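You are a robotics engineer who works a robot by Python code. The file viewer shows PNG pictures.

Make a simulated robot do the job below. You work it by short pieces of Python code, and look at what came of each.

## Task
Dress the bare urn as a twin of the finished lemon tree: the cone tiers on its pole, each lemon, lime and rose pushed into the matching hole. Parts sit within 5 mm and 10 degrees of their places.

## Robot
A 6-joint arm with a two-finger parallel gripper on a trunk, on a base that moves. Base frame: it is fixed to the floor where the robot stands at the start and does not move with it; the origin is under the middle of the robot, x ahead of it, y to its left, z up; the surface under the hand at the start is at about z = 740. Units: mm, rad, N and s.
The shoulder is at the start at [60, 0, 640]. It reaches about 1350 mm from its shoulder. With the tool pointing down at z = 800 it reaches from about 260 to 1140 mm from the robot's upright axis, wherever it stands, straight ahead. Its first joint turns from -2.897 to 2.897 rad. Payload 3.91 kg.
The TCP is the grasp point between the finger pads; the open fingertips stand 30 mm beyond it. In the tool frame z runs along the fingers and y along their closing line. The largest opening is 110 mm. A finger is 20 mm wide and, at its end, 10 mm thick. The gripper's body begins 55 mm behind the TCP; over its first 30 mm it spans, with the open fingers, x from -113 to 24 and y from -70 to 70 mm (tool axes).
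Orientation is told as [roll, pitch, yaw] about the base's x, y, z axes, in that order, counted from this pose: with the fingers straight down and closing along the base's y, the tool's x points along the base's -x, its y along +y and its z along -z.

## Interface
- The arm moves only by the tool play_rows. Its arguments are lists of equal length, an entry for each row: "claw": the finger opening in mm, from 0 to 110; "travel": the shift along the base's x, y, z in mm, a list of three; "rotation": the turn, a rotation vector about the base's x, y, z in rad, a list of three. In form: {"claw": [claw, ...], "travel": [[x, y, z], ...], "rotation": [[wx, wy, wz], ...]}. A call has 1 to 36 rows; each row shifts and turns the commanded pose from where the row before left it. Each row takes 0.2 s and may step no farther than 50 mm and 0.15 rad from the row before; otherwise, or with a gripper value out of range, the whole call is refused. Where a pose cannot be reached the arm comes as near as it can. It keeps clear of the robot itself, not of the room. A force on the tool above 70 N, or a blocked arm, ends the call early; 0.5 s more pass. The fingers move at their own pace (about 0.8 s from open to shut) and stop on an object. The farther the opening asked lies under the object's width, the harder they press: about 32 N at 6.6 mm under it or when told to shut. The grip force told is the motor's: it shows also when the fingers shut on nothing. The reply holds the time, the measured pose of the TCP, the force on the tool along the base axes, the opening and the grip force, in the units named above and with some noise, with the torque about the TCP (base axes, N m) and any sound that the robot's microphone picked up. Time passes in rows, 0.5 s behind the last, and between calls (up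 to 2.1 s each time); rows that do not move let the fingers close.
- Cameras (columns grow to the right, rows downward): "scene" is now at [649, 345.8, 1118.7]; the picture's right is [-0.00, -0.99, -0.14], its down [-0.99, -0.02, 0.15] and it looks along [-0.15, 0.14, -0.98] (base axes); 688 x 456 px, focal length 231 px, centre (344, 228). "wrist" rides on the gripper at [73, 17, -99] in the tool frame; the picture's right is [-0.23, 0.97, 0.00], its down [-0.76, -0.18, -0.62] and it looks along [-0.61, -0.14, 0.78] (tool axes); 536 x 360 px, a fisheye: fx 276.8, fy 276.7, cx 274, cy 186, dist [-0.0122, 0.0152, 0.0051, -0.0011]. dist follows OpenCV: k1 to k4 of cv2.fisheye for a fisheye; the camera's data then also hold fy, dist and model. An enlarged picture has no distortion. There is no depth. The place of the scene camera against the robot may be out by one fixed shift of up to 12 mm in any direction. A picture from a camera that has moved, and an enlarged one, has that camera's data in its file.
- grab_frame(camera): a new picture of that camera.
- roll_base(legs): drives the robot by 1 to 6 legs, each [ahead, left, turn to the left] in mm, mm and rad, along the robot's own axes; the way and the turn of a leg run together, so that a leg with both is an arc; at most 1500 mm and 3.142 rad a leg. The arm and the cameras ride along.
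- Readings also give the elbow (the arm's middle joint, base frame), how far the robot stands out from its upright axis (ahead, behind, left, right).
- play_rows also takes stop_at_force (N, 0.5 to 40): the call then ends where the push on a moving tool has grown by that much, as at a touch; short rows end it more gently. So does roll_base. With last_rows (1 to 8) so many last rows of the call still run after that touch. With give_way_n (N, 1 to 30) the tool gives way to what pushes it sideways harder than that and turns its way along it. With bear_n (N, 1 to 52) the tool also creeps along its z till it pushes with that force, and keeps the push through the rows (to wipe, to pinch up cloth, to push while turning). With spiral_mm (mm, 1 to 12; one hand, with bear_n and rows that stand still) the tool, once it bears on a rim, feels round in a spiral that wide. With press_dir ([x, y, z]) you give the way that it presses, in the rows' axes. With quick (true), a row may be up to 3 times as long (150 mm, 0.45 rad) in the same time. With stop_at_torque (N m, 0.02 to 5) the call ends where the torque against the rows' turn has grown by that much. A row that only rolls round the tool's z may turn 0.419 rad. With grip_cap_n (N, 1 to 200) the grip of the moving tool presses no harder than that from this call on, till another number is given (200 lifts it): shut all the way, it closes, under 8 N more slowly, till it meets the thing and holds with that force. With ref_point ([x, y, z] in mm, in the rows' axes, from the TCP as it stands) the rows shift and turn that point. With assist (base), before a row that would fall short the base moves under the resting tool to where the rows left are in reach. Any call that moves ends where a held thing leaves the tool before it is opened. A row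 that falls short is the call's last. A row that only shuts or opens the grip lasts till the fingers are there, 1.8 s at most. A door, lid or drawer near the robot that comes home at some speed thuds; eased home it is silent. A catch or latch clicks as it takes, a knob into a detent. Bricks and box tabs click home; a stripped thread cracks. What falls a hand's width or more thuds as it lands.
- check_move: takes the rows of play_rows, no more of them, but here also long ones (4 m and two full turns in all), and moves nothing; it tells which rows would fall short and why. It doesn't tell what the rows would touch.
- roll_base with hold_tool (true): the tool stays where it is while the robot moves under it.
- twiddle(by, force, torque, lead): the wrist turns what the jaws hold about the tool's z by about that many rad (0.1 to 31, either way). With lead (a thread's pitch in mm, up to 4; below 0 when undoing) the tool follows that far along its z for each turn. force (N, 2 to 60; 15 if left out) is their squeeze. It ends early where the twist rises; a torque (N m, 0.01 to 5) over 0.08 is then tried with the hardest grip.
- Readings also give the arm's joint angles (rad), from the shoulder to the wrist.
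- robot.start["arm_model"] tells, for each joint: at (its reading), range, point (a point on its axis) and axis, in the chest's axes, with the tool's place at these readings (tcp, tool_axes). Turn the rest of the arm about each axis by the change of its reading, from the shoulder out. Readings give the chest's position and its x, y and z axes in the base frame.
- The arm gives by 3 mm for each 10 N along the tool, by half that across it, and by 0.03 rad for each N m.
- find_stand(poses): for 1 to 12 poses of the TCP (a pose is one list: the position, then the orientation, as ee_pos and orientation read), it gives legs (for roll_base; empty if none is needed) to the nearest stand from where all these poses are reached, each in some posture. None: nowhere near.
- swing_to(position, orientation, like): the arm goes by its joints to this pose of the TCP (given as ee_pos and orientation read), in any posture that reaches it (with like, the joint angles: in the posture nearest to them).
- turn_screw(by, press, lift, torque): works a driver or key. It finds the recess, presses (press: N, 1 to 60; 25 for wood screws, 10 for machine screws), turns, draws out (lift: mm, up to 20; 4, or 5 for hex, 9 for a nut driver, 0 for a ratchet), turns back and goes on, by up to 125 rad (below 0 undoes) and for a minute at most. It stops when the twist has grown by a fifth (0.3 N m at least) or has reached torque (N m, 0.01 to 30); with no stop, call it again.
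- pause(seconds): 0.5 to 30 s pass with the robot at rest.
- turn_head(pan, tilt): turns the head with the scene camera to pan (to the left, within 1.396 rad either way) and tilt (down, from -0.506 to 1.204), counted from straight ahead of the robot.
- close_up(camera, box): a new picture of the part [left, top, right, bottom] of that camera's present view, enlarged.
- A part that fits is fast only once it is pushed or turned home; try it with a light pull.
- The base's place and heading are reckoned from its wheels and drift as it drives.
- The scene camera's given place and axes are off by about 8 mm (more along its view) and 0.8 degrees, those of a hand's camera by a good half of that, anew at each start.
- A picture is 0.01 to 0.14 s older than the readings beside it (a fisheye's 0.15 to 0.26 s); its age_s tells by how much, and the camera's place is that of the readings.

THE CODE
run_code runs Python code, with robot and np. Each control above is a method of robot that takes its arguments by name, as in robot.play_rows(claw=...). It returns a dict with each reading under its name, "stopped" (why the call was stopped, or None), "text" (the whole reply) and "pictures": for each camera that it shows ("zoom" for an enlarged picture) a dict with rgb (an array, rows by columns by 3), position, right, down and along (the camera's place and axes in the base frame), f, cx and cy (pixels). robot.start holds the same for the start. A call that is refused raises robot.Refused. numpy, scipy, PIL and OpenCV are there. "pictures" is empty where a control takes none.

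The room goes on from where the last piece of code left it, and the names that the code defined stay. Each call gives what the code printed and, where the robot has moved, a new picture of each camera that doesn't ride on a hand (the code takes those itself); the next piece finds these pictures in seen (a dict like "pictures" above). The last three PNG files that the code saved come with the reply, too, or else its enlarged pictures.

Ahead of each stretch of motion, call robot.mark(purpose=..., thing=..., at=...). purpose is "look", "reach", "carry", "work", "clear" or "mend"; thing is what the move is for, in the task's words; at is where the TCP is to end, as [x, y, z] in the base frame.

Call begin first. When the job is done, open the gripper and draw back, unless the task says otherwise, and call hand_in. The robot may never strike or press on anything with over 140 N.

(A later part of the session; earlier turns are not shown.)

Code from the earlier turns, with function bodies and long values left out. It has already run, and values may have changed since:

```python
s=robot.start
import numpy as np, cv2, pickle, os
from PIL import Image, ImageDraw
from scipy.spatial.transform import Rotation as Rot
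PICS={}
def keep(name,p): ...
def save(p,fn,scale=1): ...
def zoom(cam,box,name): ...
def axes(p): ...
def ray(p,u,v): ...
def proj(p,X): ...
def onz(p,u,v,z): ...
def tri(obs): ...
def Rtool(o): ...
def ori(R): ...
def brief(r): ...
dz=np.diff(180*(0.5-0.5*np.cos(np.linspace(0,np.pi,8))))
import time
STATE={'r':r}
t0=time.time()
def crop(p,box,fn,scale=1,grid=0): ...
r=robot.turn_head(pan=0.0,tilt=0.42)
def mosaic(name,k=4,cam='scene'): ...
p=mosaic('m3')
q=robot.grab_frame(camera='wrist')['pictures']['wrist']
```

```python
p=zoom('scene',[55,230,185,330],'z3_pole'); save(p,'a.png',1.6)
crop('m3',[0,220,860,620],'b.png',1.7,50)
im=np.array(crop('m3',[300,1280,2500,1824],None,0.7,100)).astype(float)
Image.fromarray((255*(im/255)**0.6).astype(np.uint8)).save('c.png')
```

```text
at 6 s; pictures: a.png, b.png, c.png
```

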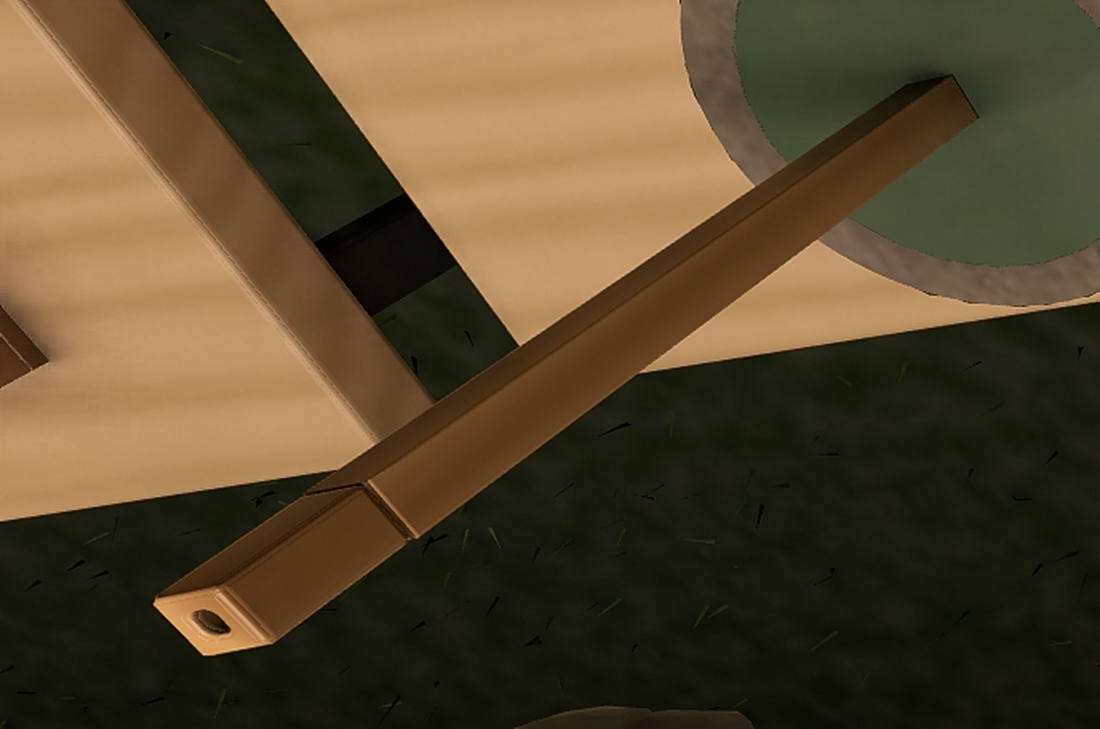

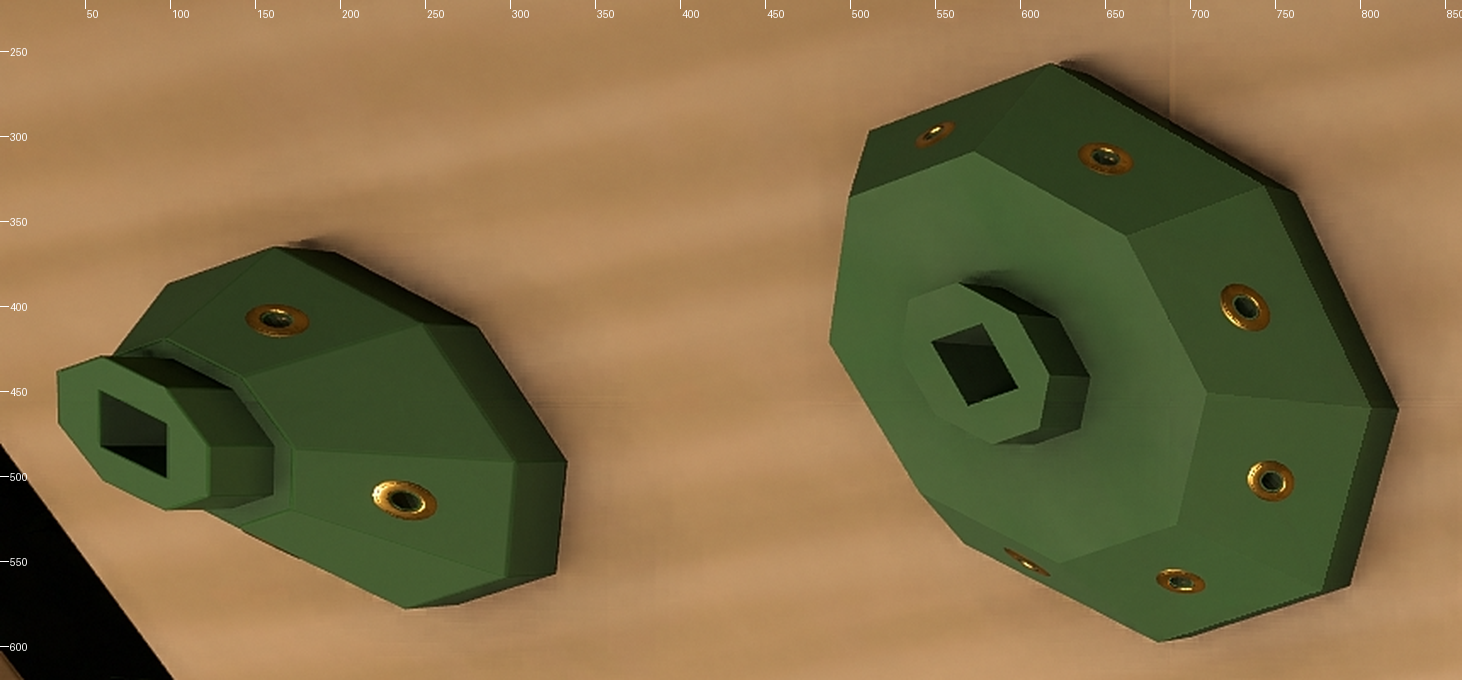

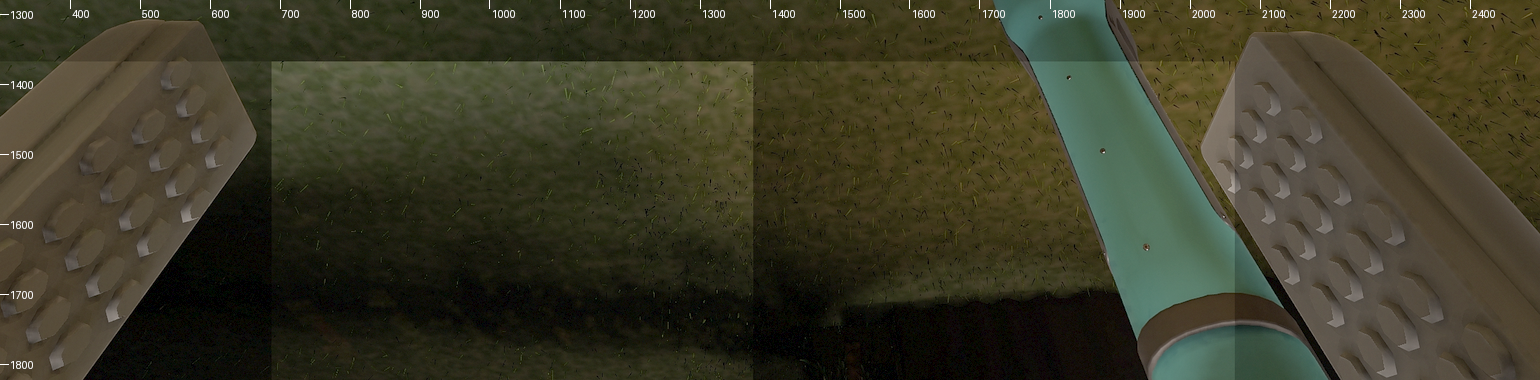

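```python
lib = r'''
import numpy as np, cv2
from scipy.spatial.transform import Rotation as Rot
from scipy.optimize import least_squares
from scipy.ndimage import map_coordinates, gaussian_filter
from PIL import Image, ImageDraw
def Rz(a): c,s=np.cos(a),np.sin(a); return np.array([[c,-s,0],[s,c,0],[0,0,1.]])
def Ry(a): c,s=np.cos(a),np.sin(a); return np.array([[c,0,s],[0,1,0],[-s,0,c]])
def Rx(a): c,s=np.cos(a),np.sin(a); return np.array([[1,0,0],[0,c,-s],[0,s,c]])
def expm(v): return Rot.from_rotvec(v).as_matrix()
def logm(R): return Rot.from_matrix(R).as_rotvec()
def unit(v): v=np.array(v,float); return v/np.linalg.norm(v)
def cam(name,P):
    """calibrated camera dict"""
    p=PICS[name]; R=np.stack([p['right'],p['down'],p['along']],1); pos=np.array(p['position'],float)
    k=p['cam']
    pos=pos+R@P[k+'_dt']
    if k=='scene': pos=pos+p['Rt']@P['scene_dtool']
    R=R@expm(P[k+'_dr'])
    v='v_'+p['view']
    if v in P:
        dR=expm(P[v][3:]); pos=p['tcp']+dR@(pos-p['tcp'])+P[v][:3]; R=dR@R
    q={kk:p[kk] for kk in ('f','cx','cy','fy','dist','model') if kk in p}
    q.update(position=pos,right=R[:,0],down=R[:,1],along=R[:,2])
    return q
def solve(P,free,resf,prior=None,loss='soft_l1',fs=1.5,verbose=True,nfev=40):
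    prior=prior or {}
    sizes=[np.size(P[k]) for k in free]; x0=np.concatenate([np.ravel(P[k]) for k in free]).astype(float)
    def unpack(x):
        Q=dict(P); i=0
        for k,n in zip(free,sizes):
            Q[k]=x[i:i+n].copy() if np.ndim(P[k]) else float(x[i]); i+=n
        return Q
    def f(x):
        Q=unpack(x); r=[np.ravel(a) for a in resf(Q)]
        for k,(m,s) in prior.items():
            if k in free: r.append(np.ravel((Q[k]-m)/s))
        return np.concatenate(r)
    o=least_squares(f,x0,loss=loss,f_scale=fs,x_scale='jac',max_nfev=nfev)
    Q=unpack(o.x)
    try: sd=np.sqrt(np.abs(np.diag(np.linalg.pinv(o.jac.T@o.jac))))
    except Exception: sd=np.zeros(len(x0))
    if verbose:
        print('rms',np.sqrt(np.mean(o.fun**2)).round(3),'n',len(o.fun)); i=0
        for k,n in zip(free,sizes):
            print('  ',k,np.round(Q[k],4),'+-',np.round(sd[i:i+n],4)); i+=n
    return Q
# tier shape: a0,h0,a1,h1,ac,hc,b,rh,zh ; local frame: bore faces along x,y
def tier_pt(S,kind,i):
    a0,h0,a1,h1,ac,hc,b,rh,zh=S[:9]; c=1/np.cos(np.pi/8); an=np.pi/8+i*np.pi/4
    e=np.array([np.cos(an),np.sin(an),0]); Z=np.array([0,0,1.])
    if kind=='sb': return a0*c*e
    if kind=='st': return a0*c*e+h0*Z
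    if kind=='ct': return a1*c*e+h1*Z
    if kind=='kb': return ac*c*e+h1*Z
    if kind=='kt': return ac*c*e+hc*Z
    if kind=='b': an=np.pi/4+i*np.pi/2; return np.array([b*2**.5*np.cos(an),b*2**.5*np.sin(an),hc])
    if kind=='h': an=i*np.pi/4; return np.array([rh*np.cos(an),rh*np.sin(an),zh])
def pose4(T): return Rz(T[3]),np.array(T[:3])
def pose6(T): return expm([T[4],T[5],0])@Rz(T[3]),np.array(T[:3])
def getpose(T): return pose4(T) if len(T)==4 else pose6(T)
'''
open('lib.py','w').write(lib); exec(lib)
def tag(name,camname,view,tcp,o):
    p=PICS[name]; p['cam']=camname; p['view']=view; p['tcp']=np.array(tcp,float); p['Rt']=Rtool(o)
for n in('s0','z0_tiers','z0_urn','z0_tray'): tag(n,'scene','0',[555.4,329.5,1102.0],[0,0.002,0])
tag('w0','wrist','0',[555.4,329.5,1102.0],[0,0.002,0])
tag('s1','scene','1',[555.5,329.6,1101.6],[-0.002,0.002,0])
for n in('s2','m2'): tag(n,'scene','2',[554.6,327.6,1284.8],[-0.002,0.002,0])
for n in('m3','z3_pole'): tag(n,'scene','3',[554.7,327.6,1284.7],[-0.002,0.002,0])
tag('w3','wrist','3',[554.7,327.6,1284.7],[-0.002,0.002,0])
P={'scene_dt':np.zeros(3),'scene_dr':np.zeros(3),'scene_dtool':np.zeros(3),'wrist_dt':np.zeros(3),'wrist_dr':np.zeros(3)}
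def c3(x,y): return (x/1.7,220+y/1.7)
m3pts={'b':[(932,341),(982,324),(1018,388),(968,405)],'ct':[(849,197),(975,152),(1126,235),(1206,393),(1176,525),(1060,563),(921,494),(829,343)]}
z0pts={'b':[(405,219),(431,211),(441,242),(415,250)],'ct':[(392,150),(452,129),(514,166),(538,241),(516,307),(456,323),(396,288),(370,217)]}
for k in m3pts:
    for a,b in zip(m3pts[k],z0pts[k]): print(k,tri([('m3',*c3(*a)),('z0_tiers',*b)]))
for a,b in zip([(1051,63),(1265,185),(1371,408),(1322,592),(1158,642),(1297,193),(1398,408),(1350,585)],[(511,89),(598,141),(632,245),(598,336),(512,358),(617,144),(650,245),(615,331)]): print('s',tri([('m3',*c3(*a)),('z0_tiers',*b)]))
print('top tier')
for a,b in zip([(100,391),(168,423),(168,477),(100,445),(567,461),(556,573),(478,327),(404,499),(277,320)],[(53,238),(75,252),(71,277),(49,262),(277,264),(263,314),(250,204),(188,284),(157,205)]): print(tri([('m3',*c3(*a)),('z0_tiers',*b)]))
print('pole base',tri([('z3_pole',951/1.6,74/1.6),('z0_urn',367,220)]),tri([('z3_pole',979/1.6,118/1.6),('z0_urn',375,243)]))
crop('m2',[1150,800,1380,1030],'a.png',4,20)
crop('m3',[1380,300,2400,980],'b.png',1.4,100)
```

```text
b (array([650.1, 715. , 810. ]), [1.1, 1.1])
b (array([654.3, 701.1, 808.1]), [0.9, 0.9])
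b (array([638.5, 695.4, 809.9]), [1.0, 1.0])
b (array([634.2, 709.9, 811.3]), [1.1, 1.1])
ct (array([686.7, 739.2, 791.9]), [1.1, 1.1])
ct (array([697. , 699.9, 792.6]), [1.0, 1.0])
ct (array([677.3, 664.1, 793.9]), [1.1, 1.1])
ct (array([638.3, 652.8, 795.6]), [1.5, 1.5])
ct (array([602.6, 676.1, 789.6]), [1.3, 1.3])
ct (array([592.5, 714.6, 789.9]), [1.8, 1.8])
ct (array([611.8, 747.2, 792.6]), [1.8, 1.8])
ct (array([651.1, 759.5, 791.3]), [1.3, 1.3])
s (array([723.5, 694.9, 759.3]), [0.6, 0.6])
s (array([693.3, 639.9, 763.1]), [0.8, 0.8])
s (array([635.4, 624.7, 762.3]), [1.5, 1.5])
s (array([581.1, 660. , 752.4]), [1.2, 1.2])
s (array([566.4, 715.7, 756.7]), [1.7, 1.7])
s (array([693. , 637.8, 751.2]), [0.8, 0.8])
s (array([635.4, 622.7, 750.2]), [1.1, 1.1])
s (array([582.8, 655.2, 744. ]), [1.3, 1.3])
top tier
(array([638.8, 958.9, 804.2]), [1.9, 1.9])
(array([630.7, 943.7, 804.8]), [2.0, 2.0])
(array([616.4, 953.8, 803. ]), [1.8, 1.8])
(array([624.9, 969.8, 802. ]), [1.8, 1.8])
(array([620.8, 901.8, 739.5]), [1.7, 1.7])
(array([586.6, 925.6, 735.5]), [1.7, 1.7])
(array([659.1, 904.2, 747. ]), [2.1, 2.1])
(array([610. , 925.7, 770.3]), [1.7, 1.7])
(array([658.6, 938.2, 770.4]), [1.5, 1.5])
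pole base (array([382.7, 703.9, 843.4]), [2.2, 2.2]) (array([367.7, 700. , 843.6]), [2.5, 2.5])
at 6 s; pictures: a.png, b.png
```

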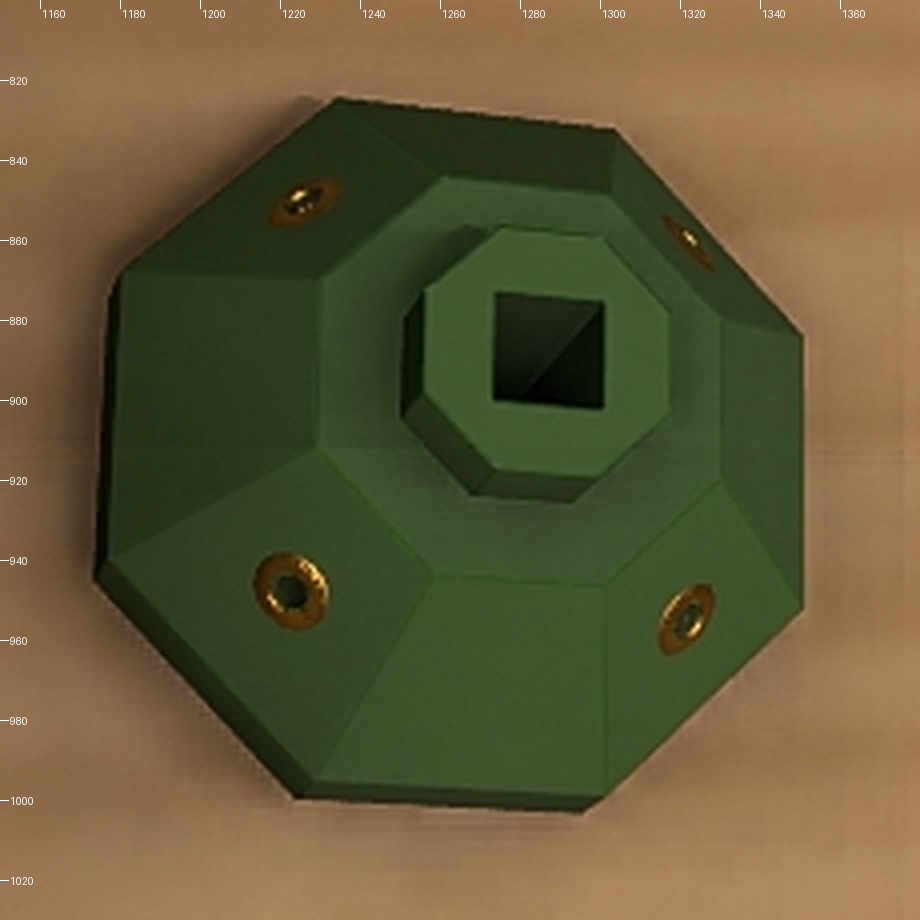

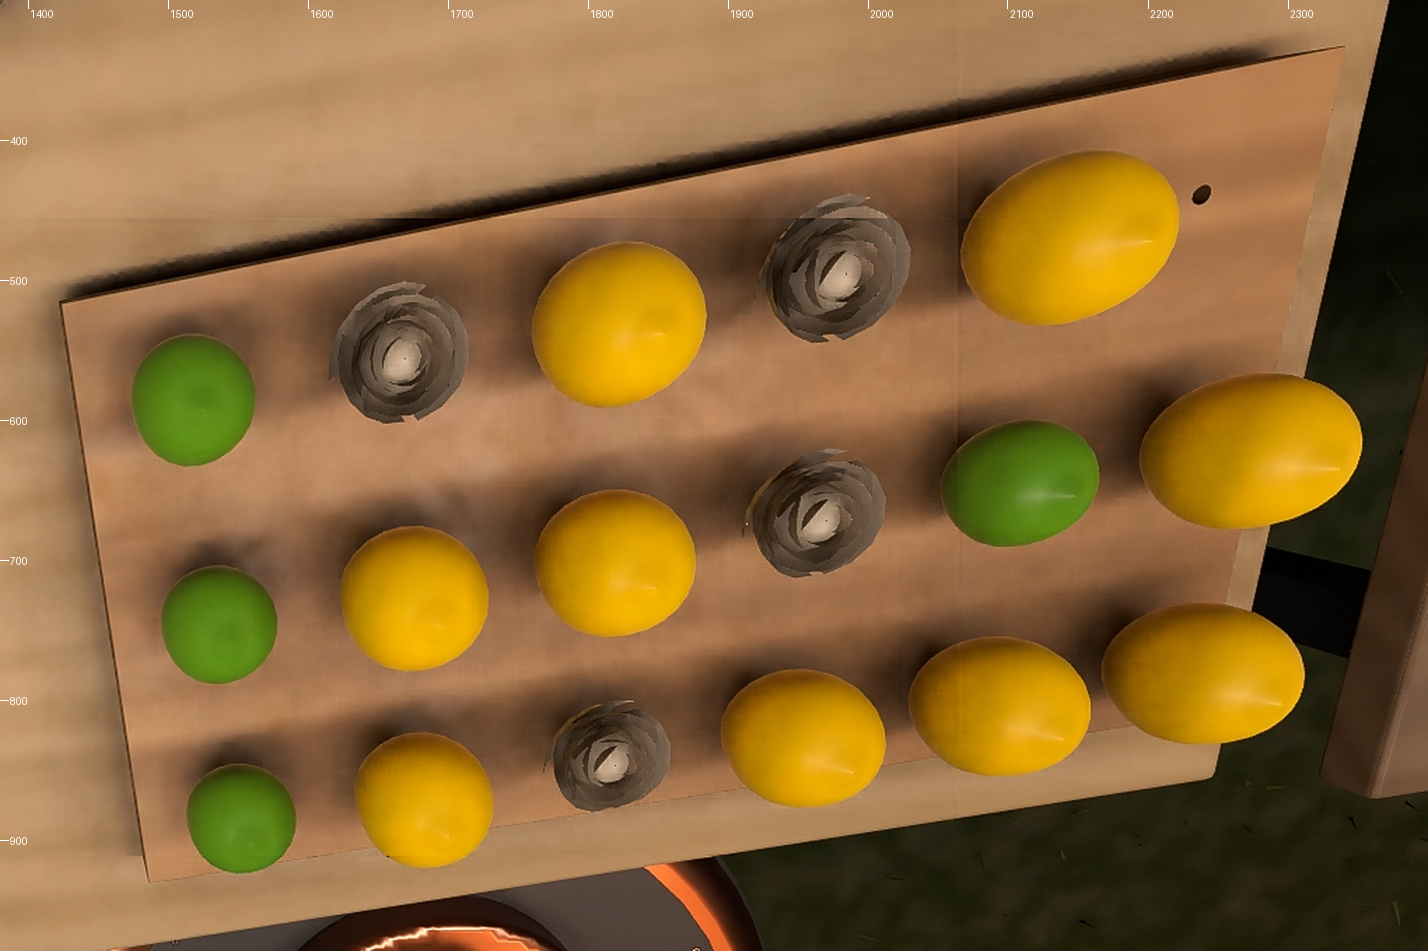

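```python
lib2 = r'''
def tier_local(S):
    a0,h0,a1,h1,ac,hc,b,rh,zh=S[:9]; c=1/np.cos(np.pi/8); an=np.pi/8+np.arange(8)*np.pi/4
    e=np.stack([np.cos(an),np.sin(an),0*an],1); Z=np.array([0,0,1.])
    rings=[a0*c*e,a0*c*e+h0*Z,a1*c*e+h1*Z,ac*c*e+h1*Z,ac*c*e+hc*Z]
    A=[];B=[]
    for r in rings: A.append(r);B.append(np.roll(r,-1,0))
    for i,j in((0,1),(1,2),(3,4)): A.append(rings[i]);B.append(rings[j])
    q=np.array([[b,b,hc],[-b,b,hc],[-b,-b,hc],[b,-b,hc]]); A.append(q);B.append(np.roll(q,-1,0))
    return np.concatenate(A),np.concatenate(B)
def tier_hulls(S):
    a0,h0,a1,h1,ac,hc,b,rh,zh=S[:9]; an=np.arange(8)*np.pi/4; n=np.stack([np.cos(an),np.sin(an),0*an],1)
    sl=unit([h1-h0,a0-a1]); n2=n*sl[0]+np.array([0,0,sl[1]])
    H1=(np.concatenate([n,n2,[[0,0,1],[0,0,-1]]]),np.concatenate([[a0]*8,[a0*sl[0]+h0*sl[1]]*8,[h1,0]]))
    H2=(np.concatenate([n,[[0,0,1],[0,0,-1]]]),np.concatenate([[ac]*8,[hc,-h1+1]]))
    return [H1,H2]
def box_hull(hx,hy,z0,z1): return (np.array([[1,0,0],[-1,0,0],[0,1,0],[0,-1,0],[0,0,1],[0,0,-1.]]),np.array([hx,hx,hy,hy,z1,-z0]))
def hidden(X,o,hulls,eps=0.15):
    out=np.zeros(len(X),bool); D=o-X
    for N,d in hulls:
        num=(d-eps)-X@N.T; den=D@N.T
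        with np.errstate(divide='ignore',invalid='ignore'): t=num/den
        lo=np.max(np.where(den<0,t,-1e9),1); hi=np.min(np.where(den>0,t,1e9),1)
        par=np.any((np.abs(den)<1e-12)&(num<0),1)
        out|=(np.maximum(lo,0)<np.minimum(hi,1))&~par
    return out
def pole_local(S):
    w,z0,z1=S[:3]; q=np.array([[w,w,0],[-w,w,0],[-w,-w,0],[w,-w,0.]]); Z=np.array([0,0,1.])
    return np.concatenate([q+z0*Z,q+z1*Z,q+z0*Z]),np.concatenate([np.roll(q,-1,0)+z0*Z,np.roll(q,-1,0)+z1*Z,q+z1*Z])
class Obj:
    def __init__(s,kind,shape,pose,posef=None): s.kind=kind; s.shape=shape; s.pose=pose; s.posef=posef
    def Rt(s,P,pic=None):
        if s.posef: return s.posef(P,pic)
        return getpose(P[s.pose])
    def local(s,P): return {'tier':tier_local,'pole':pole_local}[s.kind](P[s.shape])
    def hulls(s,P):
        S=P[s.shape]
        return tier_hulls(S) if s.kind=='tier' else [box_hull(S[0],S[0],S[1],S[2])]
    def segs(s,P,pic=None):
        R,t=s.Rt(P,pic); A,B=s.local(P); return A@R.T+t,B@R.T+t
def limg(name):
    p=PICS[name]
    if 'L' not in p:
        p['L']=np.sqrt(cv2.GaussianBlur(p['rgb'].astype(np.float32),(0,0),0.8)+4)
    return p['L']
def assoc(P,ob,name,rad=6,step=7,thr=0.12,mask=None,only=None):
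    c=cam(name,P); R,t=ob.Rt(P,name); A,B=ob.segs(P,name); L=limg(name); H,W=L.shape[:2]
    ol=R.T@(c['position']-t); hulls=ob.hulls(P); out=[]
    for k in range(len(A)):
        if only is not None and k not in only: continue
        if min((A[k]-c['position'])@c['along'],(B[k]-c['position'])@c['along'])<5: continue
        a,b=proj(c,[A[k],B[k]]); ln=np.linalg.norm(b-a)
        if ln<6: continue
        n=int(np.clip(ln/step,1,14)); ts=0.14+0.72*(np.arange(n)+.5)/n
        X=A[k]+ts[:,None]*(B[k]-A[k]); hid=hidden((X-t)@R,ol,hulls)
        U=proj(c,X); U2=proj(c,X+0.01*(B[k]-A[k]))
        for tt,u,u2,h in zip(ts,U,U2,hid):
            if h or not(rad+4<u[0]<W-rad-4 and rad+4<u[1]<H-rad-4): continue
            if mask is not None and not mask(u): continue
            d=unit(u2-u); nn=np.array([-d[1],d[0]]); s=np.arange(-rad-1,rad+1.01,0.5)
            G=u+s[:,None,None]*nn+np.arange(-2,2.1,1)[None,:,None]*d-0.5
            pr=cv2.remap(L,G[...,0].astype(np.float32),G[...,1].astype(np.float32),cv2.INTER_LINEAR).mean(1)
            g=np.linalg.norm(pr[2:]-pr[:-2],axis=1); sc=s[1:-1]
            pk=[i for i in range(1,len(g)-1) if g[i]>=g[i-1] and g[i]>g[i+1] and g[i]>thr]
            if not pk: continue
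            i=max(pk,key=lambda i:min(g[i],0.8)**.7*np.exp(-.5*(sc[i]/(0.6*rad))**2))
            off=sc[i]+0.25*(g[i-1]-g[i+1])/(g[i-1]-2*g[i]+g[i+1])
            out.append((k,tt,*(u+off*nn),*nn))
    return (ob,name,np.array(out).reshape(-1,6))
def edge_res(P,E,cache=None):
    ob,name,o=E
    if len(o)==0: return np.zeros(0)
    if cache is None: cache={}
    if name not in cache: cache[name]=cam(name,P)
    A,B=ob.segs(P,name); k=o[:,0].astype(int); X=A[k]+o[:,1:2]*(B[k]-A[k])
    return np.sum((proj(cache[name],X)-o[:,2:4])*o[:,4:6],1)
def overlay(P,obs,name,fn=None,pad=25,size=900,E=None,pts=None,box=None,gamma=1):
    c=cam(name,P); lines=[]
    for ob in obs:
        R,t=ob.Rt(P,name); A,B=ob.segs(P,name); ol=R.T@(c['position']-t)
        for a,b in zip(A,B):
            X=a+np.linspace(0,1,13)[:,None]*(b-a); h=hidden((X-t)@R,ol,ob.hulls(P))|((X-c['position'])@c['along']<3); U=proj(c,X)
            for i in range(12):
                if not(h[i] or h[i+1]): lines.append((U[i],U[i+1]))
    H,W=PICS[name]['rgb'].shape[:2]
    if box is None:
        al=np.array(lines).reshape(-1,2); box=[max(0,al[:,0].min()-pad),max(0,al[:,1].min()-pad),min(W,al[:,0].max()+pad),min(H,al[:,1].max()+pad)]
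    box=[int(b) for b in box]
    sc=size/max(box[2]-box[0],box[3]-box[1]); im=crop(name,box,None,sc,0)
    if gamma!=1: im=Image.fromarray((255*(np.array(im)/255)**gamma).astype(np.uint8))
    d=ImageDraw.Draw(im); o=np.array(box[:2])
    for a,b in lines: d.line([tuple((a-o)*sc),tuple((b-o)*sc)],fill=(255,0,255))
    if pts is not None:
        for u in proj(c,pts):
            u=(u-o)*sc; d.line([(u[0]-5,u[1]),(u[0]+5,u[1])],fill='cyan'); d.line([(u[0],u[1]-5),(u[0],u[1]+5)],fill='cyan')
    if fn: im.save(fn)
    return im
def sheet(ims,fn,cols=None):
    cols=cols or len(ims); w=max(i.width for i in ims); h=max(i.height for i in ims); rows=-(-len(ims)//cols)
    S=Image.new('RGB',(w*cols,h*rows))
    for k,i in enumerate(ims): S.paste(i,(w*(k%cols),h*(k//cols)))
    S.save(fn)
'''
open('lib2.py','w').write(lib2); exec(lib2)
P.update(S1=np.array([74,10,50,48,17,66,8,62,29.]),S2=np.array([56,10,32,48,17,66,8,44,29.]),S3=np.array([40,10,19,48,17,66,8,30,29.]),
 T1=np.array([644,705,742,.3]),T2=np.array([880,160,742,0.]),T3=np.array([627,956,742,-.6]),zt=742.)
# point observations
PO=[]
def addp(t,name,kind,pts,idx):
    for i,u in zip(idx,pts): PO.append((t,name,kind,i,np.array(u,float)))
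C3=lambda L:[c3(*a) for a in L]
addp(1,'m3','b',C3(m3pts['b']),[0,3,2,1]); addp(1,'z0_tiers','b',z0pts['b'],[0,3,2,1])
addp(1,'m3','ct',C3(m3pts['ct']),[0,7,6,5,4,3,2,1]); addp(1,'z0_tiers','ct',z0pts['ct'],[0,7,6,5,4,3,2,1])
addp(1,'m3','st',C3([(869,130),(1051,63),(1265,185),(1371,408),(1322,592),(1158,642)]),[0,7,6,5,4,3]); addp(1,'z0_tiers','st',[(511,89),(598,141),(632,245),(598,336),(512,358)],[7,6,5,4,3])
addp(1,'m3','sb',C3([(1297,193),(1398,408),(1350,585)]),[6,5,4]); addp(1,'z0_tiers','sb',[(617,144),(650,245),(615,331)],[6,5,4])
addp(1,'m3','kt',C3([(958,282),(1017,314),(1050,376),(1040,428),(993,443)]),[7,6,5,4,3]); addp(1,'m3','kb',C3([(1058,318),(1090,376),(1080,429)]),[6,5,4])
addp(1,'m3','h',C3([(935,133),(1105,158),(1245,307),(1270,481),(1180,581),(1027,562)]),[0,7,6,5,4,3]); addp(1,'z0_tiers','h',[(444,122),(518,131),(571,200),(571,283),(519,332)],[0,7,6,5,4])
addp(3,'m3','b',C3([(100,391),(168,423),(168,477),(100,445)]),[0,3,2,1]); addp(3,'z0_tiers','b',[(53,238),(75,252),(71,277),(49,262)],[0,3,2,1])
addp(3,'m3','sb',C3([(478,327),(567,461),(556,573)]),[7,6,5]); addp(3,'z0_tiers','sb',[(250,204),(277,264),(263,314)],[7,6,5])
addp(3,'m3','st',C3([(168,284),(274,247),(423,323),(515,461),(507,577),(405,608)]),[1,0,7,6,5,4])
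addp(3,'m3','ct',C3([(165,338),(243,377),(294,450),(292,510)]),[0,7,6,5]); addp(3,'m3','kt',C3([(58,372),(102,356),(167,387),(209,446),(209,496),(166,510)]),[1,0,7,6,5,4]); addp(3,'m3','kb',C3([(274,446),(274,495)]),[6,5])
addp(3,'m3','h',C3([(404,499),(277,320)]),[6,0]); addp(3,'z0_tiers','h',[(188,284),(157,205)],[6,0])
C2=lambda L:[(1150+x/4,800+y/4) for x,y in L]
addp(2,'m2','b',C2([(495,292),(605,302),(604,409),(494,400)]),[0,3,2,1])
addp(2,'m2','ct',C2([(441,176),(610,196),(722,318),(721,486),(607,586),(436,573),(318,449),(321,277)]),[0,7,6,5,4,3,2,1])
addp(2,'m2','st',C2([(338,97),(615,128),(803,335),(803,610),(604,797),(313,779),(108,560),(121,273)]),[0,7,6,5,4,3,2,1])
addp(2,'m2','sb',C2([(584,813),(296,798),(93,579)]),[4,3,2]); addp(2,'m2','kt',C2([(424,291),(424,391),(495,469),(599,477)]),[1,2,3,4]); addp(2,'m2','kb',C2([(401,415),(471,494),(574,502)]),[2,3,4])
addp(2,'m2','h',C2([(304,203),(688,242),(686,619),(291,591)]),[1,7,5,3])
addp(2,'s1','h',[(653/2,427/2),(719/2,433/2),(652/2,361/2)],[3,5,1])
FP=[] # free points: (id,name,u,v)
def fp(i,*obs):
    for n,u,v in obs: FP.append((i,n,np.array([u,v],float)))
    P['X'+i]=tri(list(obs))[0]
M3=lambda x,y:('m3',1380+x/1.4,300+y/1.4); M2=lambda x,y:('m2',950+x/1.3,1150+y/1.3)
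fp('trayA',M3(61,303),M2(51,283),('z0_tray',128,105),('s1',486/2,736/2))
fp('trayB',M3(1344,47),M2(977,65),('s1',966/2,604/2))
fp('trayC',M3(149,882),('z0_tray',171,401))
fp('trayH',M3(1201.5,194.5),M2(935.5,159.5),('s1',953.5/2,654.5/2))
fp('tipB',('m2',827,1338),('s0',730/2,402/2),('s1',310/2,753/2),('m3',715/.55,230.5/.55))
fp('tipML',('m2',453,1250),('s0',439/2,291/2),('m3',546/.55,145/.55))
def pres(Q,cache):
    out=[]
    def C(n):
        if n not in cache: cache[n]=cam(n,Q)
        return cache[n]
    for t,name,kind,i,u in PO:
        R,tt=getpose(Q['T%d'%t]); out.append(proj(C(name),R@tier_pt(Q['S%d'%t],kind,i)+tt)[0]-u)
    for i,n,u in FP: out.append(proj(C(n),Q['X'+i])[0]-u)
    return out
def res1(Q):
    out=pres(Q,{})
    out+=[(Q['T%d'%t][2]-Q['zt'])/0.3 for t in(1,2,3)]
    out+=[(Q['S1'][4:7]-Q['S%d'%t][4:7])/0.2 for t in(2,3)]
    return out
prior={'scene_dt':(0,7),'scene_dr':(0,0.012),'scene_dtool':(0,4),'wrist_dt':(0,4),'wrist_dr':(0,0.007),'zt':(740,3)}
P=solve(P,['scene_dt','scene_dr','scene_dtool','zt','S1','S2','S3','T1','T2','T3']+[k for k in P if k[0]=='X'],res1,prior)
O1,O2,O3=[Obj('tier','S%d'%t,'T%d'%t) for t in(1,2,3)]
sheet([overlay(P,[O1],'m3',size=500),overlay(P,[O3],'m3',size=500),overlay(P,[O2],'m2',size=500),overlay(P,[O1],'w0',size=500),overlay(P,[O2],'w0',size=500),overlay(P,[O2],'s1',size=500)],'a.png',3)
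```

```text
rms 0.632 n 323
   scene_dt [ 3.946  4.717 -6.242] +- [3.242 1.778 0.732]
   scene_dr [-0.012 -0.012 -0.005] +- [0.001 0.001 0.001]
   scene_dtool [-0.003 -0.009  1.911] +- [4.    4.    3.111]
   zt 741.0466 +- [2.696]
   S1 [75.294 15.304 49.969 51.497 18.974 67.803  8.393 62.487 34.084] +- [0.398 0.392 0.28  0.426 0.155 0.455 0.115 0.349 0.399]
   S2 [57.145 15.419 31.79  52.163 18.98  67.788  8.423 44.547 34.31 ] +- [0.36  0.977 0.274 0.876 0.194 0.496 0.165 0.389 1.081]
   S3 [48.94  15.802 23.955 51.847 18.952 67.865  8.395 36.195 34.018] +- [0.287 0.335 0.254 0.418 0.154 0.438 0.125 0.373 0.404]
   T1 [636.206 716.737 740.879   0.27 ] +- [4.573 4.358 2.705 0.002]
   T2 [859.812 166.078 741.054   0.022] +- [4.342 5.802 2.711 0.003]
   T3 [618.278 969.532 741.218  -0.533] +- [4.618 4.241 2.716 0.004]
   XtrayA [598.288 303.203 770.864] +- [4.697 5.294 5.161]
   XtrayB [ 681.394 -144.307  771.447] +- [4.657 7.688 6.981]
   XtrayC [354.033 258.151 772.973] +- [5.781 5.532 4.227]
   XtrayH [ 635.176 -111.165  773.859] +- [4.641 6.846 5.926]
   XtipB [636.134 354.739 924.212] +- [4.508 5.147 3.497]
   XtipML [670.89  434.664 995.78 ] +- [4.407 4.909 3.04 ]
at 6 s; pictures: a.png
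```

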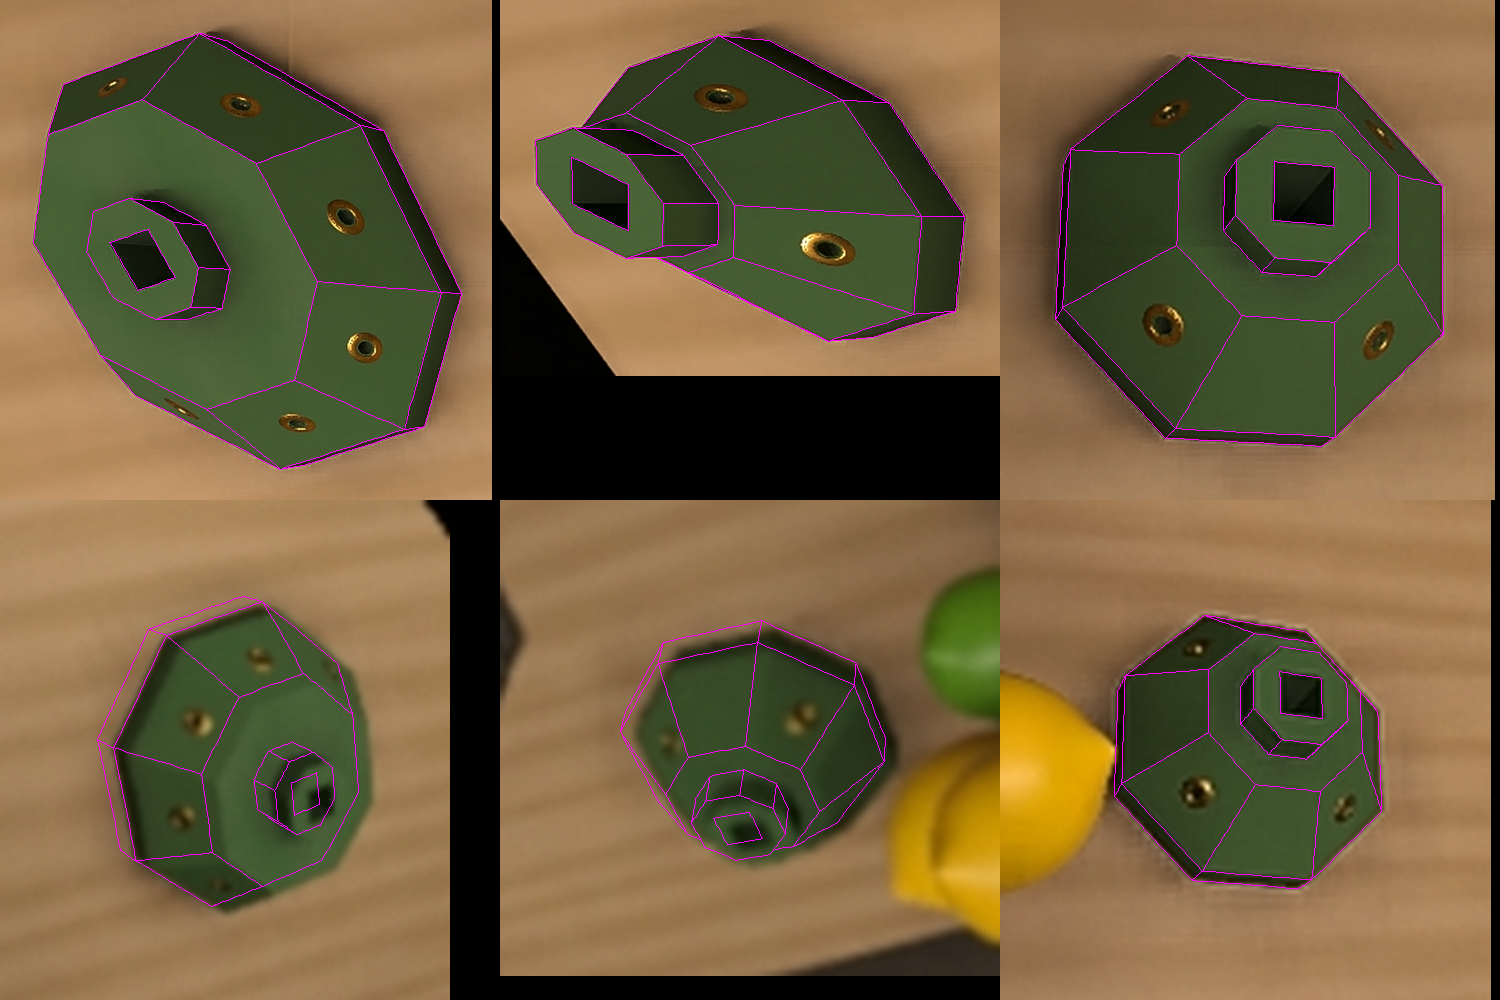

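```python
FO=[('m3',-1,1,(590,1312),8),('m3',1,1,(665,1470),8),('m3',-1,-1,(2090,1327),8),('m3',1,-1,(2015,1487),8),
    ('w3',1,-1,(343/2,312/2),1.5),('w3',-1,-1,(369/2,366/2),1.5),('w3',1,1,(763/2,227/2),1.5),('w3',-1,1,(765/2,287/2),2)]
P['fing']=np.array([10.,0,30])
def fres(Q):
    out=[]
    for n,sx,sy,u,sg in FO:
        p=PICS[n]; X=p['tcp']+p['Rt']@np.array([sx*Q['fing'][0],sy*(p.get('open',109.8)/2+Q['fing'][1]),Q['fing'][2]])
        out.append((proj(cam(n,Q),X)[0]-u)/sg)
    return out
prior['fing']=(np.array([9.5,0,29.5]),np.array([.7,.5,.7]))
P['SP']=np.array([7.5,100,320.]); P['TP']=np.array([366.,717,741,.25])
OP=Obj('pole','SP','TP')
PP=[('z3_pole',0,1,(906,85)),('z3_pole',3,1,(951,74)),('z3_pole',2,1,(979,118)),('z3_pole',0,2,(153,601)),('z3_pole',3,2,(221,586)),('z3_pole',2,2,(274,642)),('z3_pole',1,2,(205,657))]
PP=[(n,i,l,np.array(u)/1.6) for n,i,l,u in PP]+[('z0_urn',3,1,np.array([367,220.])),('z0_urn',2,1,np.array([375,243.]))]
def polres(Q):
    R,t=getpose(Q['TP']); w=Q['SP'][0]; q=np.array([[w,w],[-w,w],[-w,-w],[w,-w]])
    return [(proj(cam(n,Q),R@np.array([*q[i],Q['SP'][l]])+t)[0]-u)/1.5 for n,i,l,u in PP]+[(Q['TP'][2]-Q['zt'])/0.1]
free=['scene_dt','scene_dr','scene_dtool','wrist_dt','wrist_dr','fing','zt','S1','S2','S3','T1','T2','T3','SP','TP']+[k for k in P if k[0]=='X']
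EDG=[]
def res2(Q):
    ca={}
    return res1(Q)+fres(Q)+polres(Q)+[edge_res(Q,E,ca)*(1.0 if E[1][0]!='w' else 0.7) for E in EDG]
for t,n,kind,i,u in [(1,'w0','h',5,(940/2,115/2)),(1,'w0','h',6,(934/2,165/2)),(1,'w0','h',4,(973/2,82/2)),(2,'w0','h',3,(487/2,399/2)),(2,'w0','h',5,(432/2,409/2))]: PO.append((t,n,kind,i,np.array(u)))
P=solve(P,free,res2,prior,verbose=False)
pairs=[(O1,'m3'),(O3,'m3'),(O2,'m2'),(O2,'s1'),(O1,'z0_tiers'),(O3,'z0_tiers'),(O1,'w0'),(O2,'w0'),(O1,'w3'),(O2,'w3'),(O3,'w3'),(OP,'z3_pole'),(OP,'z0_urn')]
EDG=[assoc(P,o,n,rad=3) for o,n in pairs]
P=solve(P,free,res2,prior,fs=1.0)
print([(E[1],len(E[2]),np.median(np.abs(edge_res(P,E))).round(2)) for E in EDG])
sheet([overlay(P,[OP],'z3_pole',size=700),overlay(P,[OP],'z0_urn',size=700),overlay(P,[O1],'w0',size=500),overlay(P,[O2],'w3',size=500)],'a.png',2)
```

```text
rms 0.46 n 2346
   scene_dt [ 0.918  2.913 -6.382] +- [1.597 0.859 0.523]
   scene_dr [-0.012 -0.013 -0.005] +- [0.001 0.001 0.001]
   scene_dtool [-3.46  -2.875  3.513] +- [1.258 1.622 0.935]
   wrist_dt [-1.078 -1.122  7.352] +- [0.609 0.729 1.016]
   wrist_dr [-0.003 -0.004 -0.002] +- [0.002 0.001 0.001]
   fing [ 9.211  0.713 29.403] +- [0.317 0.513 0.691]
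   zt 741.9163 +- [1.39]
   S1 [74.919 15.55  49.749 51.594 18.963 67.572  8.342 62.192 33.984] +- [0.168 0.157 0.116 0.181 0.062 0.21  0.069 0.221 0.262]
   S2 [56.823 15.716 31.399 52.023 18.798 67.511  8.397 44.301 34.085] +- [0.156 0.454 0.123 0.451 0.103 0.289 0.121 0.334 0.882]
   S3 [48.733 16.273 23.807 51.855 18.998 67.822  8.359 36.186 34.253] +- [0.119 0.12  0.087 0.165 0.066 0.183 0.081 0.388 0.308]
   T1 [641.499 715.568 741.874   0.269] +- [0.692 0.948 1.378 0.001]
   T2 [863.942 167.831 741.904   0.024] +- [1.043 0.565 1.397 0.002]
   T3 [623.83  967.646 741.988  -0.542] +- [0.723 1.488 1.418 0.002]
   SP [  7.862 109.084 320.19 ] +- [0.05  0.859 0.907]
   TP [367.356 714.311 741.916   0.217] +- [0.922 1.183 1.394 0.008]
   XtrayA [603.525 304.068 769.838] +- [0.953 0.533 4.705]
   XtrayB [ 686.439 -144.885  767.068] +- [1.005 5.07  5.93 ]
   XtrayC [360.258 259.341 772.877] +- [2.248 0.885 3.495]
   XtrayH [ 640.119 -111.275  769.93 ] +- [0.858 3.662 4.658]
   XtipB [641.279 355.322 922.516] +- [0.739 0.583 2.294]
   XtipML [675.994 434.989 994.651] +- [0.772 0.938 1.859]
[('m3', 384, np.float64(0.09)), ('m3', 339, np.float64(0.22)), ('m2', 248, np.float64(0.2)), ('s1', 69, np.float64(0.17)), ('z0_tiers', 321, np.float64(0.1)), ('z0_tiers', 251, np.float64(0.19)), ('w0', 75, np.float64(0.33)), ('w0', 50, np.float64(0.36)), ('w3', 59, np.float64(0.32)), ('w3', 42, np.float64(0.39)), ('w3', 24, np.float64(0.38)), ('z3_pole', 76, np.float64(0.2)), ('z0_urn', 31, np.float64(0.48))]
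at 6 s; pictures: a.png
```

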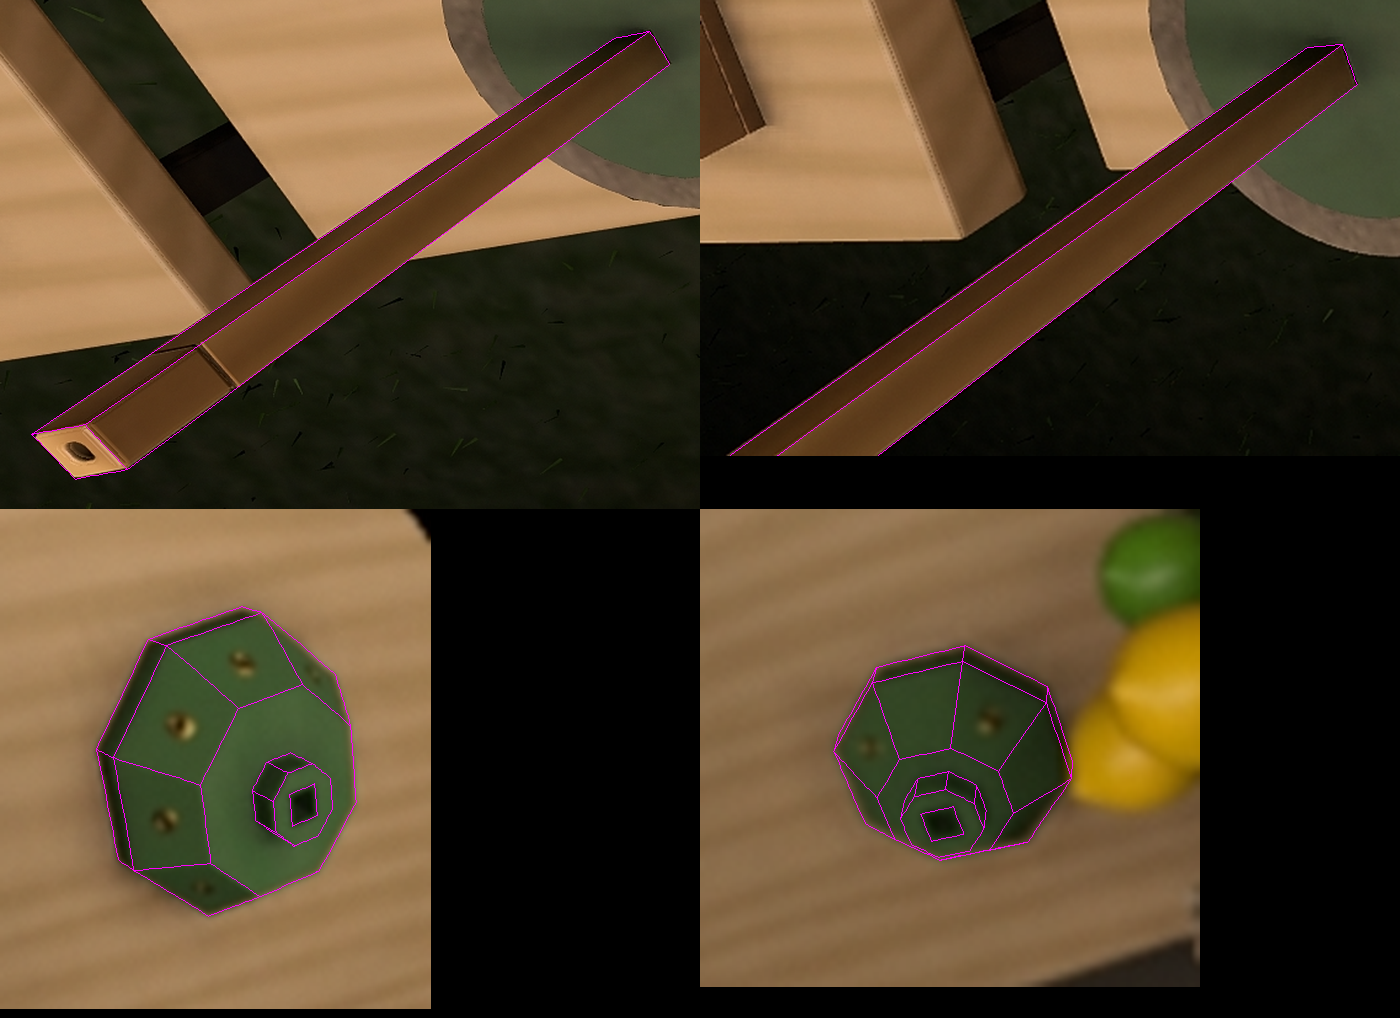

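```python
lib3 = r'''
LO=np.array([-2.862,-1.466,0.035,-2.862,-2.007,-3.002]); HI=np.array([2.862,2.059,2.566,2.862,2.007,3.002])
UA=np.array([45.9,0,592.9]); FA=np.array([-46.3,0,547.2]); LT=205.
def shoulder(base): return np.array([base[0],base[1],0])+Rz(base[2])@np.array([60.,0,640.5])
def fk(q,base):
    R1=Rz(base[2]-q[0]); S=shoulder(base); E=S+R1@Ry(q[1])@UA; R4=R1@Ry(q[1]+q[2]); W=E+R4@FA
    R=R4@Rz(q[3])@Ry(q[4])@Rz(q[5]); return W+LT*R[:,2],R,S,E,W
def wrap(a): return (a+np.pi)%(2*np.pi)-np.pi
def ik(p,R,base):
    W=np.array(p)-LT*R[:,2]-shoulder(base); az=np.arctan2(W[1],W[0]); r=np.hypot(W[0],W[1]); z=W[2]
    l1=np.linalg.norm(UA); l2=np.linalg.norm(FA); d=np.hypot(r,z)
    if d>l1+l2-1 or d<abs(l1-l2)+1: return []
    a1=np.arctan2(UA[0],UA[2]); a2=np.arctan2(FA[0],FA[2])
    t1=np.arctan2(r,z)-np.arccos((l1*l1+d*d-l2*l2)/(2*l1*d)); t2=np.arctan2(r-l1*np.sin(t1),z-l1*np.cos(t1))
    q2=t1-a1; q24=t2-a2; M=(Rz(az)@Ry(q24)).T@R
    q6=np.arccos(np.clip(M[2,2],-1,1)); q5=np.arctan2(M[1,2],M[0,2]); q7=np.arctan2(M[2,1],-M[2,0]); q1=wrap(base[2]-az)
    return [np.array([q1,q2,q24-q2,q5,q6,q7]),np.array([q1,q2,q24-q2,wrap(q5+np.pi),-q6,wrap(q7+np.pi)])]
def margin(q): return float(np.min(np.minimum(q-LO,HI-q)))
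def q6of(r): j=r['joint angles']; return np.array([j[0],j[1],j[3],j[4],j[5],j[6]])
def toolR(az,tilt,roll=0):
    """tool z points toward azimuth az, tilted from straight down by tilt; roll 0: head camera underneath / behind"""
    return Rz(az)@Ry(np.pi-tilt)@Rz(np.pi+roll)
'''
open('lib3.py','w').write(lib3); exec(lib3)
base=np.array([0.9,0.8,0.003])
for rr in (s,r):
    p_,R_,S_,E_,W_=fk(q6of(rr),base); print(p_,rr['ee_pos'],ori(R_),E_,rr['elbow'],ik(rr['ee_pos'],Rtool(rr['orientation']),base)[0],q6of(rr))
print(toolR(0,0.87))
# silhouettes
def masks(name):
    rgb=PICS[name]['rgb'].astype(np.float32); hsv=cv2.cvtColor(PICS[name]['rgb'],cv2.COLOR_RGB2HSV)
    h,sa,v=[hsv[...,i].astype(int) for i in range(3)]
    return (h>=15)&(h<=30)&(sa>185)&(v>50),(h>=36)&(h<=56)&(sa>165)&(v>35)
y,g=masks('m3'); vis=PICS['m3']['rgb'].copy(); vis[y]=(255,0,0); vis[g]=(0,0,255)
Image.fromarray(vis[:1000,700:2500]).resize((1260,700)).save('a.png')
```

```text
[ 552.721  329.57  1105.547] [555.4, 329.5, 1102.0] [ 0.    -0.     0.003] [ 100.544   27.467 1233.26 ] [99.1, 27.7, 1232.4] [-0.583  0.007  1.514  0.001  1.623  0.586] [-0.586  0.003  1.511  0.     1.627  0.586]
[ 550.35   327.536 1287.922] [554.7, 327.6, 1284.7] [-0.    -0.003  0.002] [ 151.011   61.184 1225.216] [152.5, 58.9, 1223.2] [-0.582  0.112  1.04  -0.001  1.993  0.584] [-0.586  0.106  1.04  -0.002  1.993  0.586]
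[[ 0.645  0.     0.764]
 [ 0.    -1.     0.   ]
 [ 0.764  0.    -0.645]]
at 6 s; pictures: a.png
```

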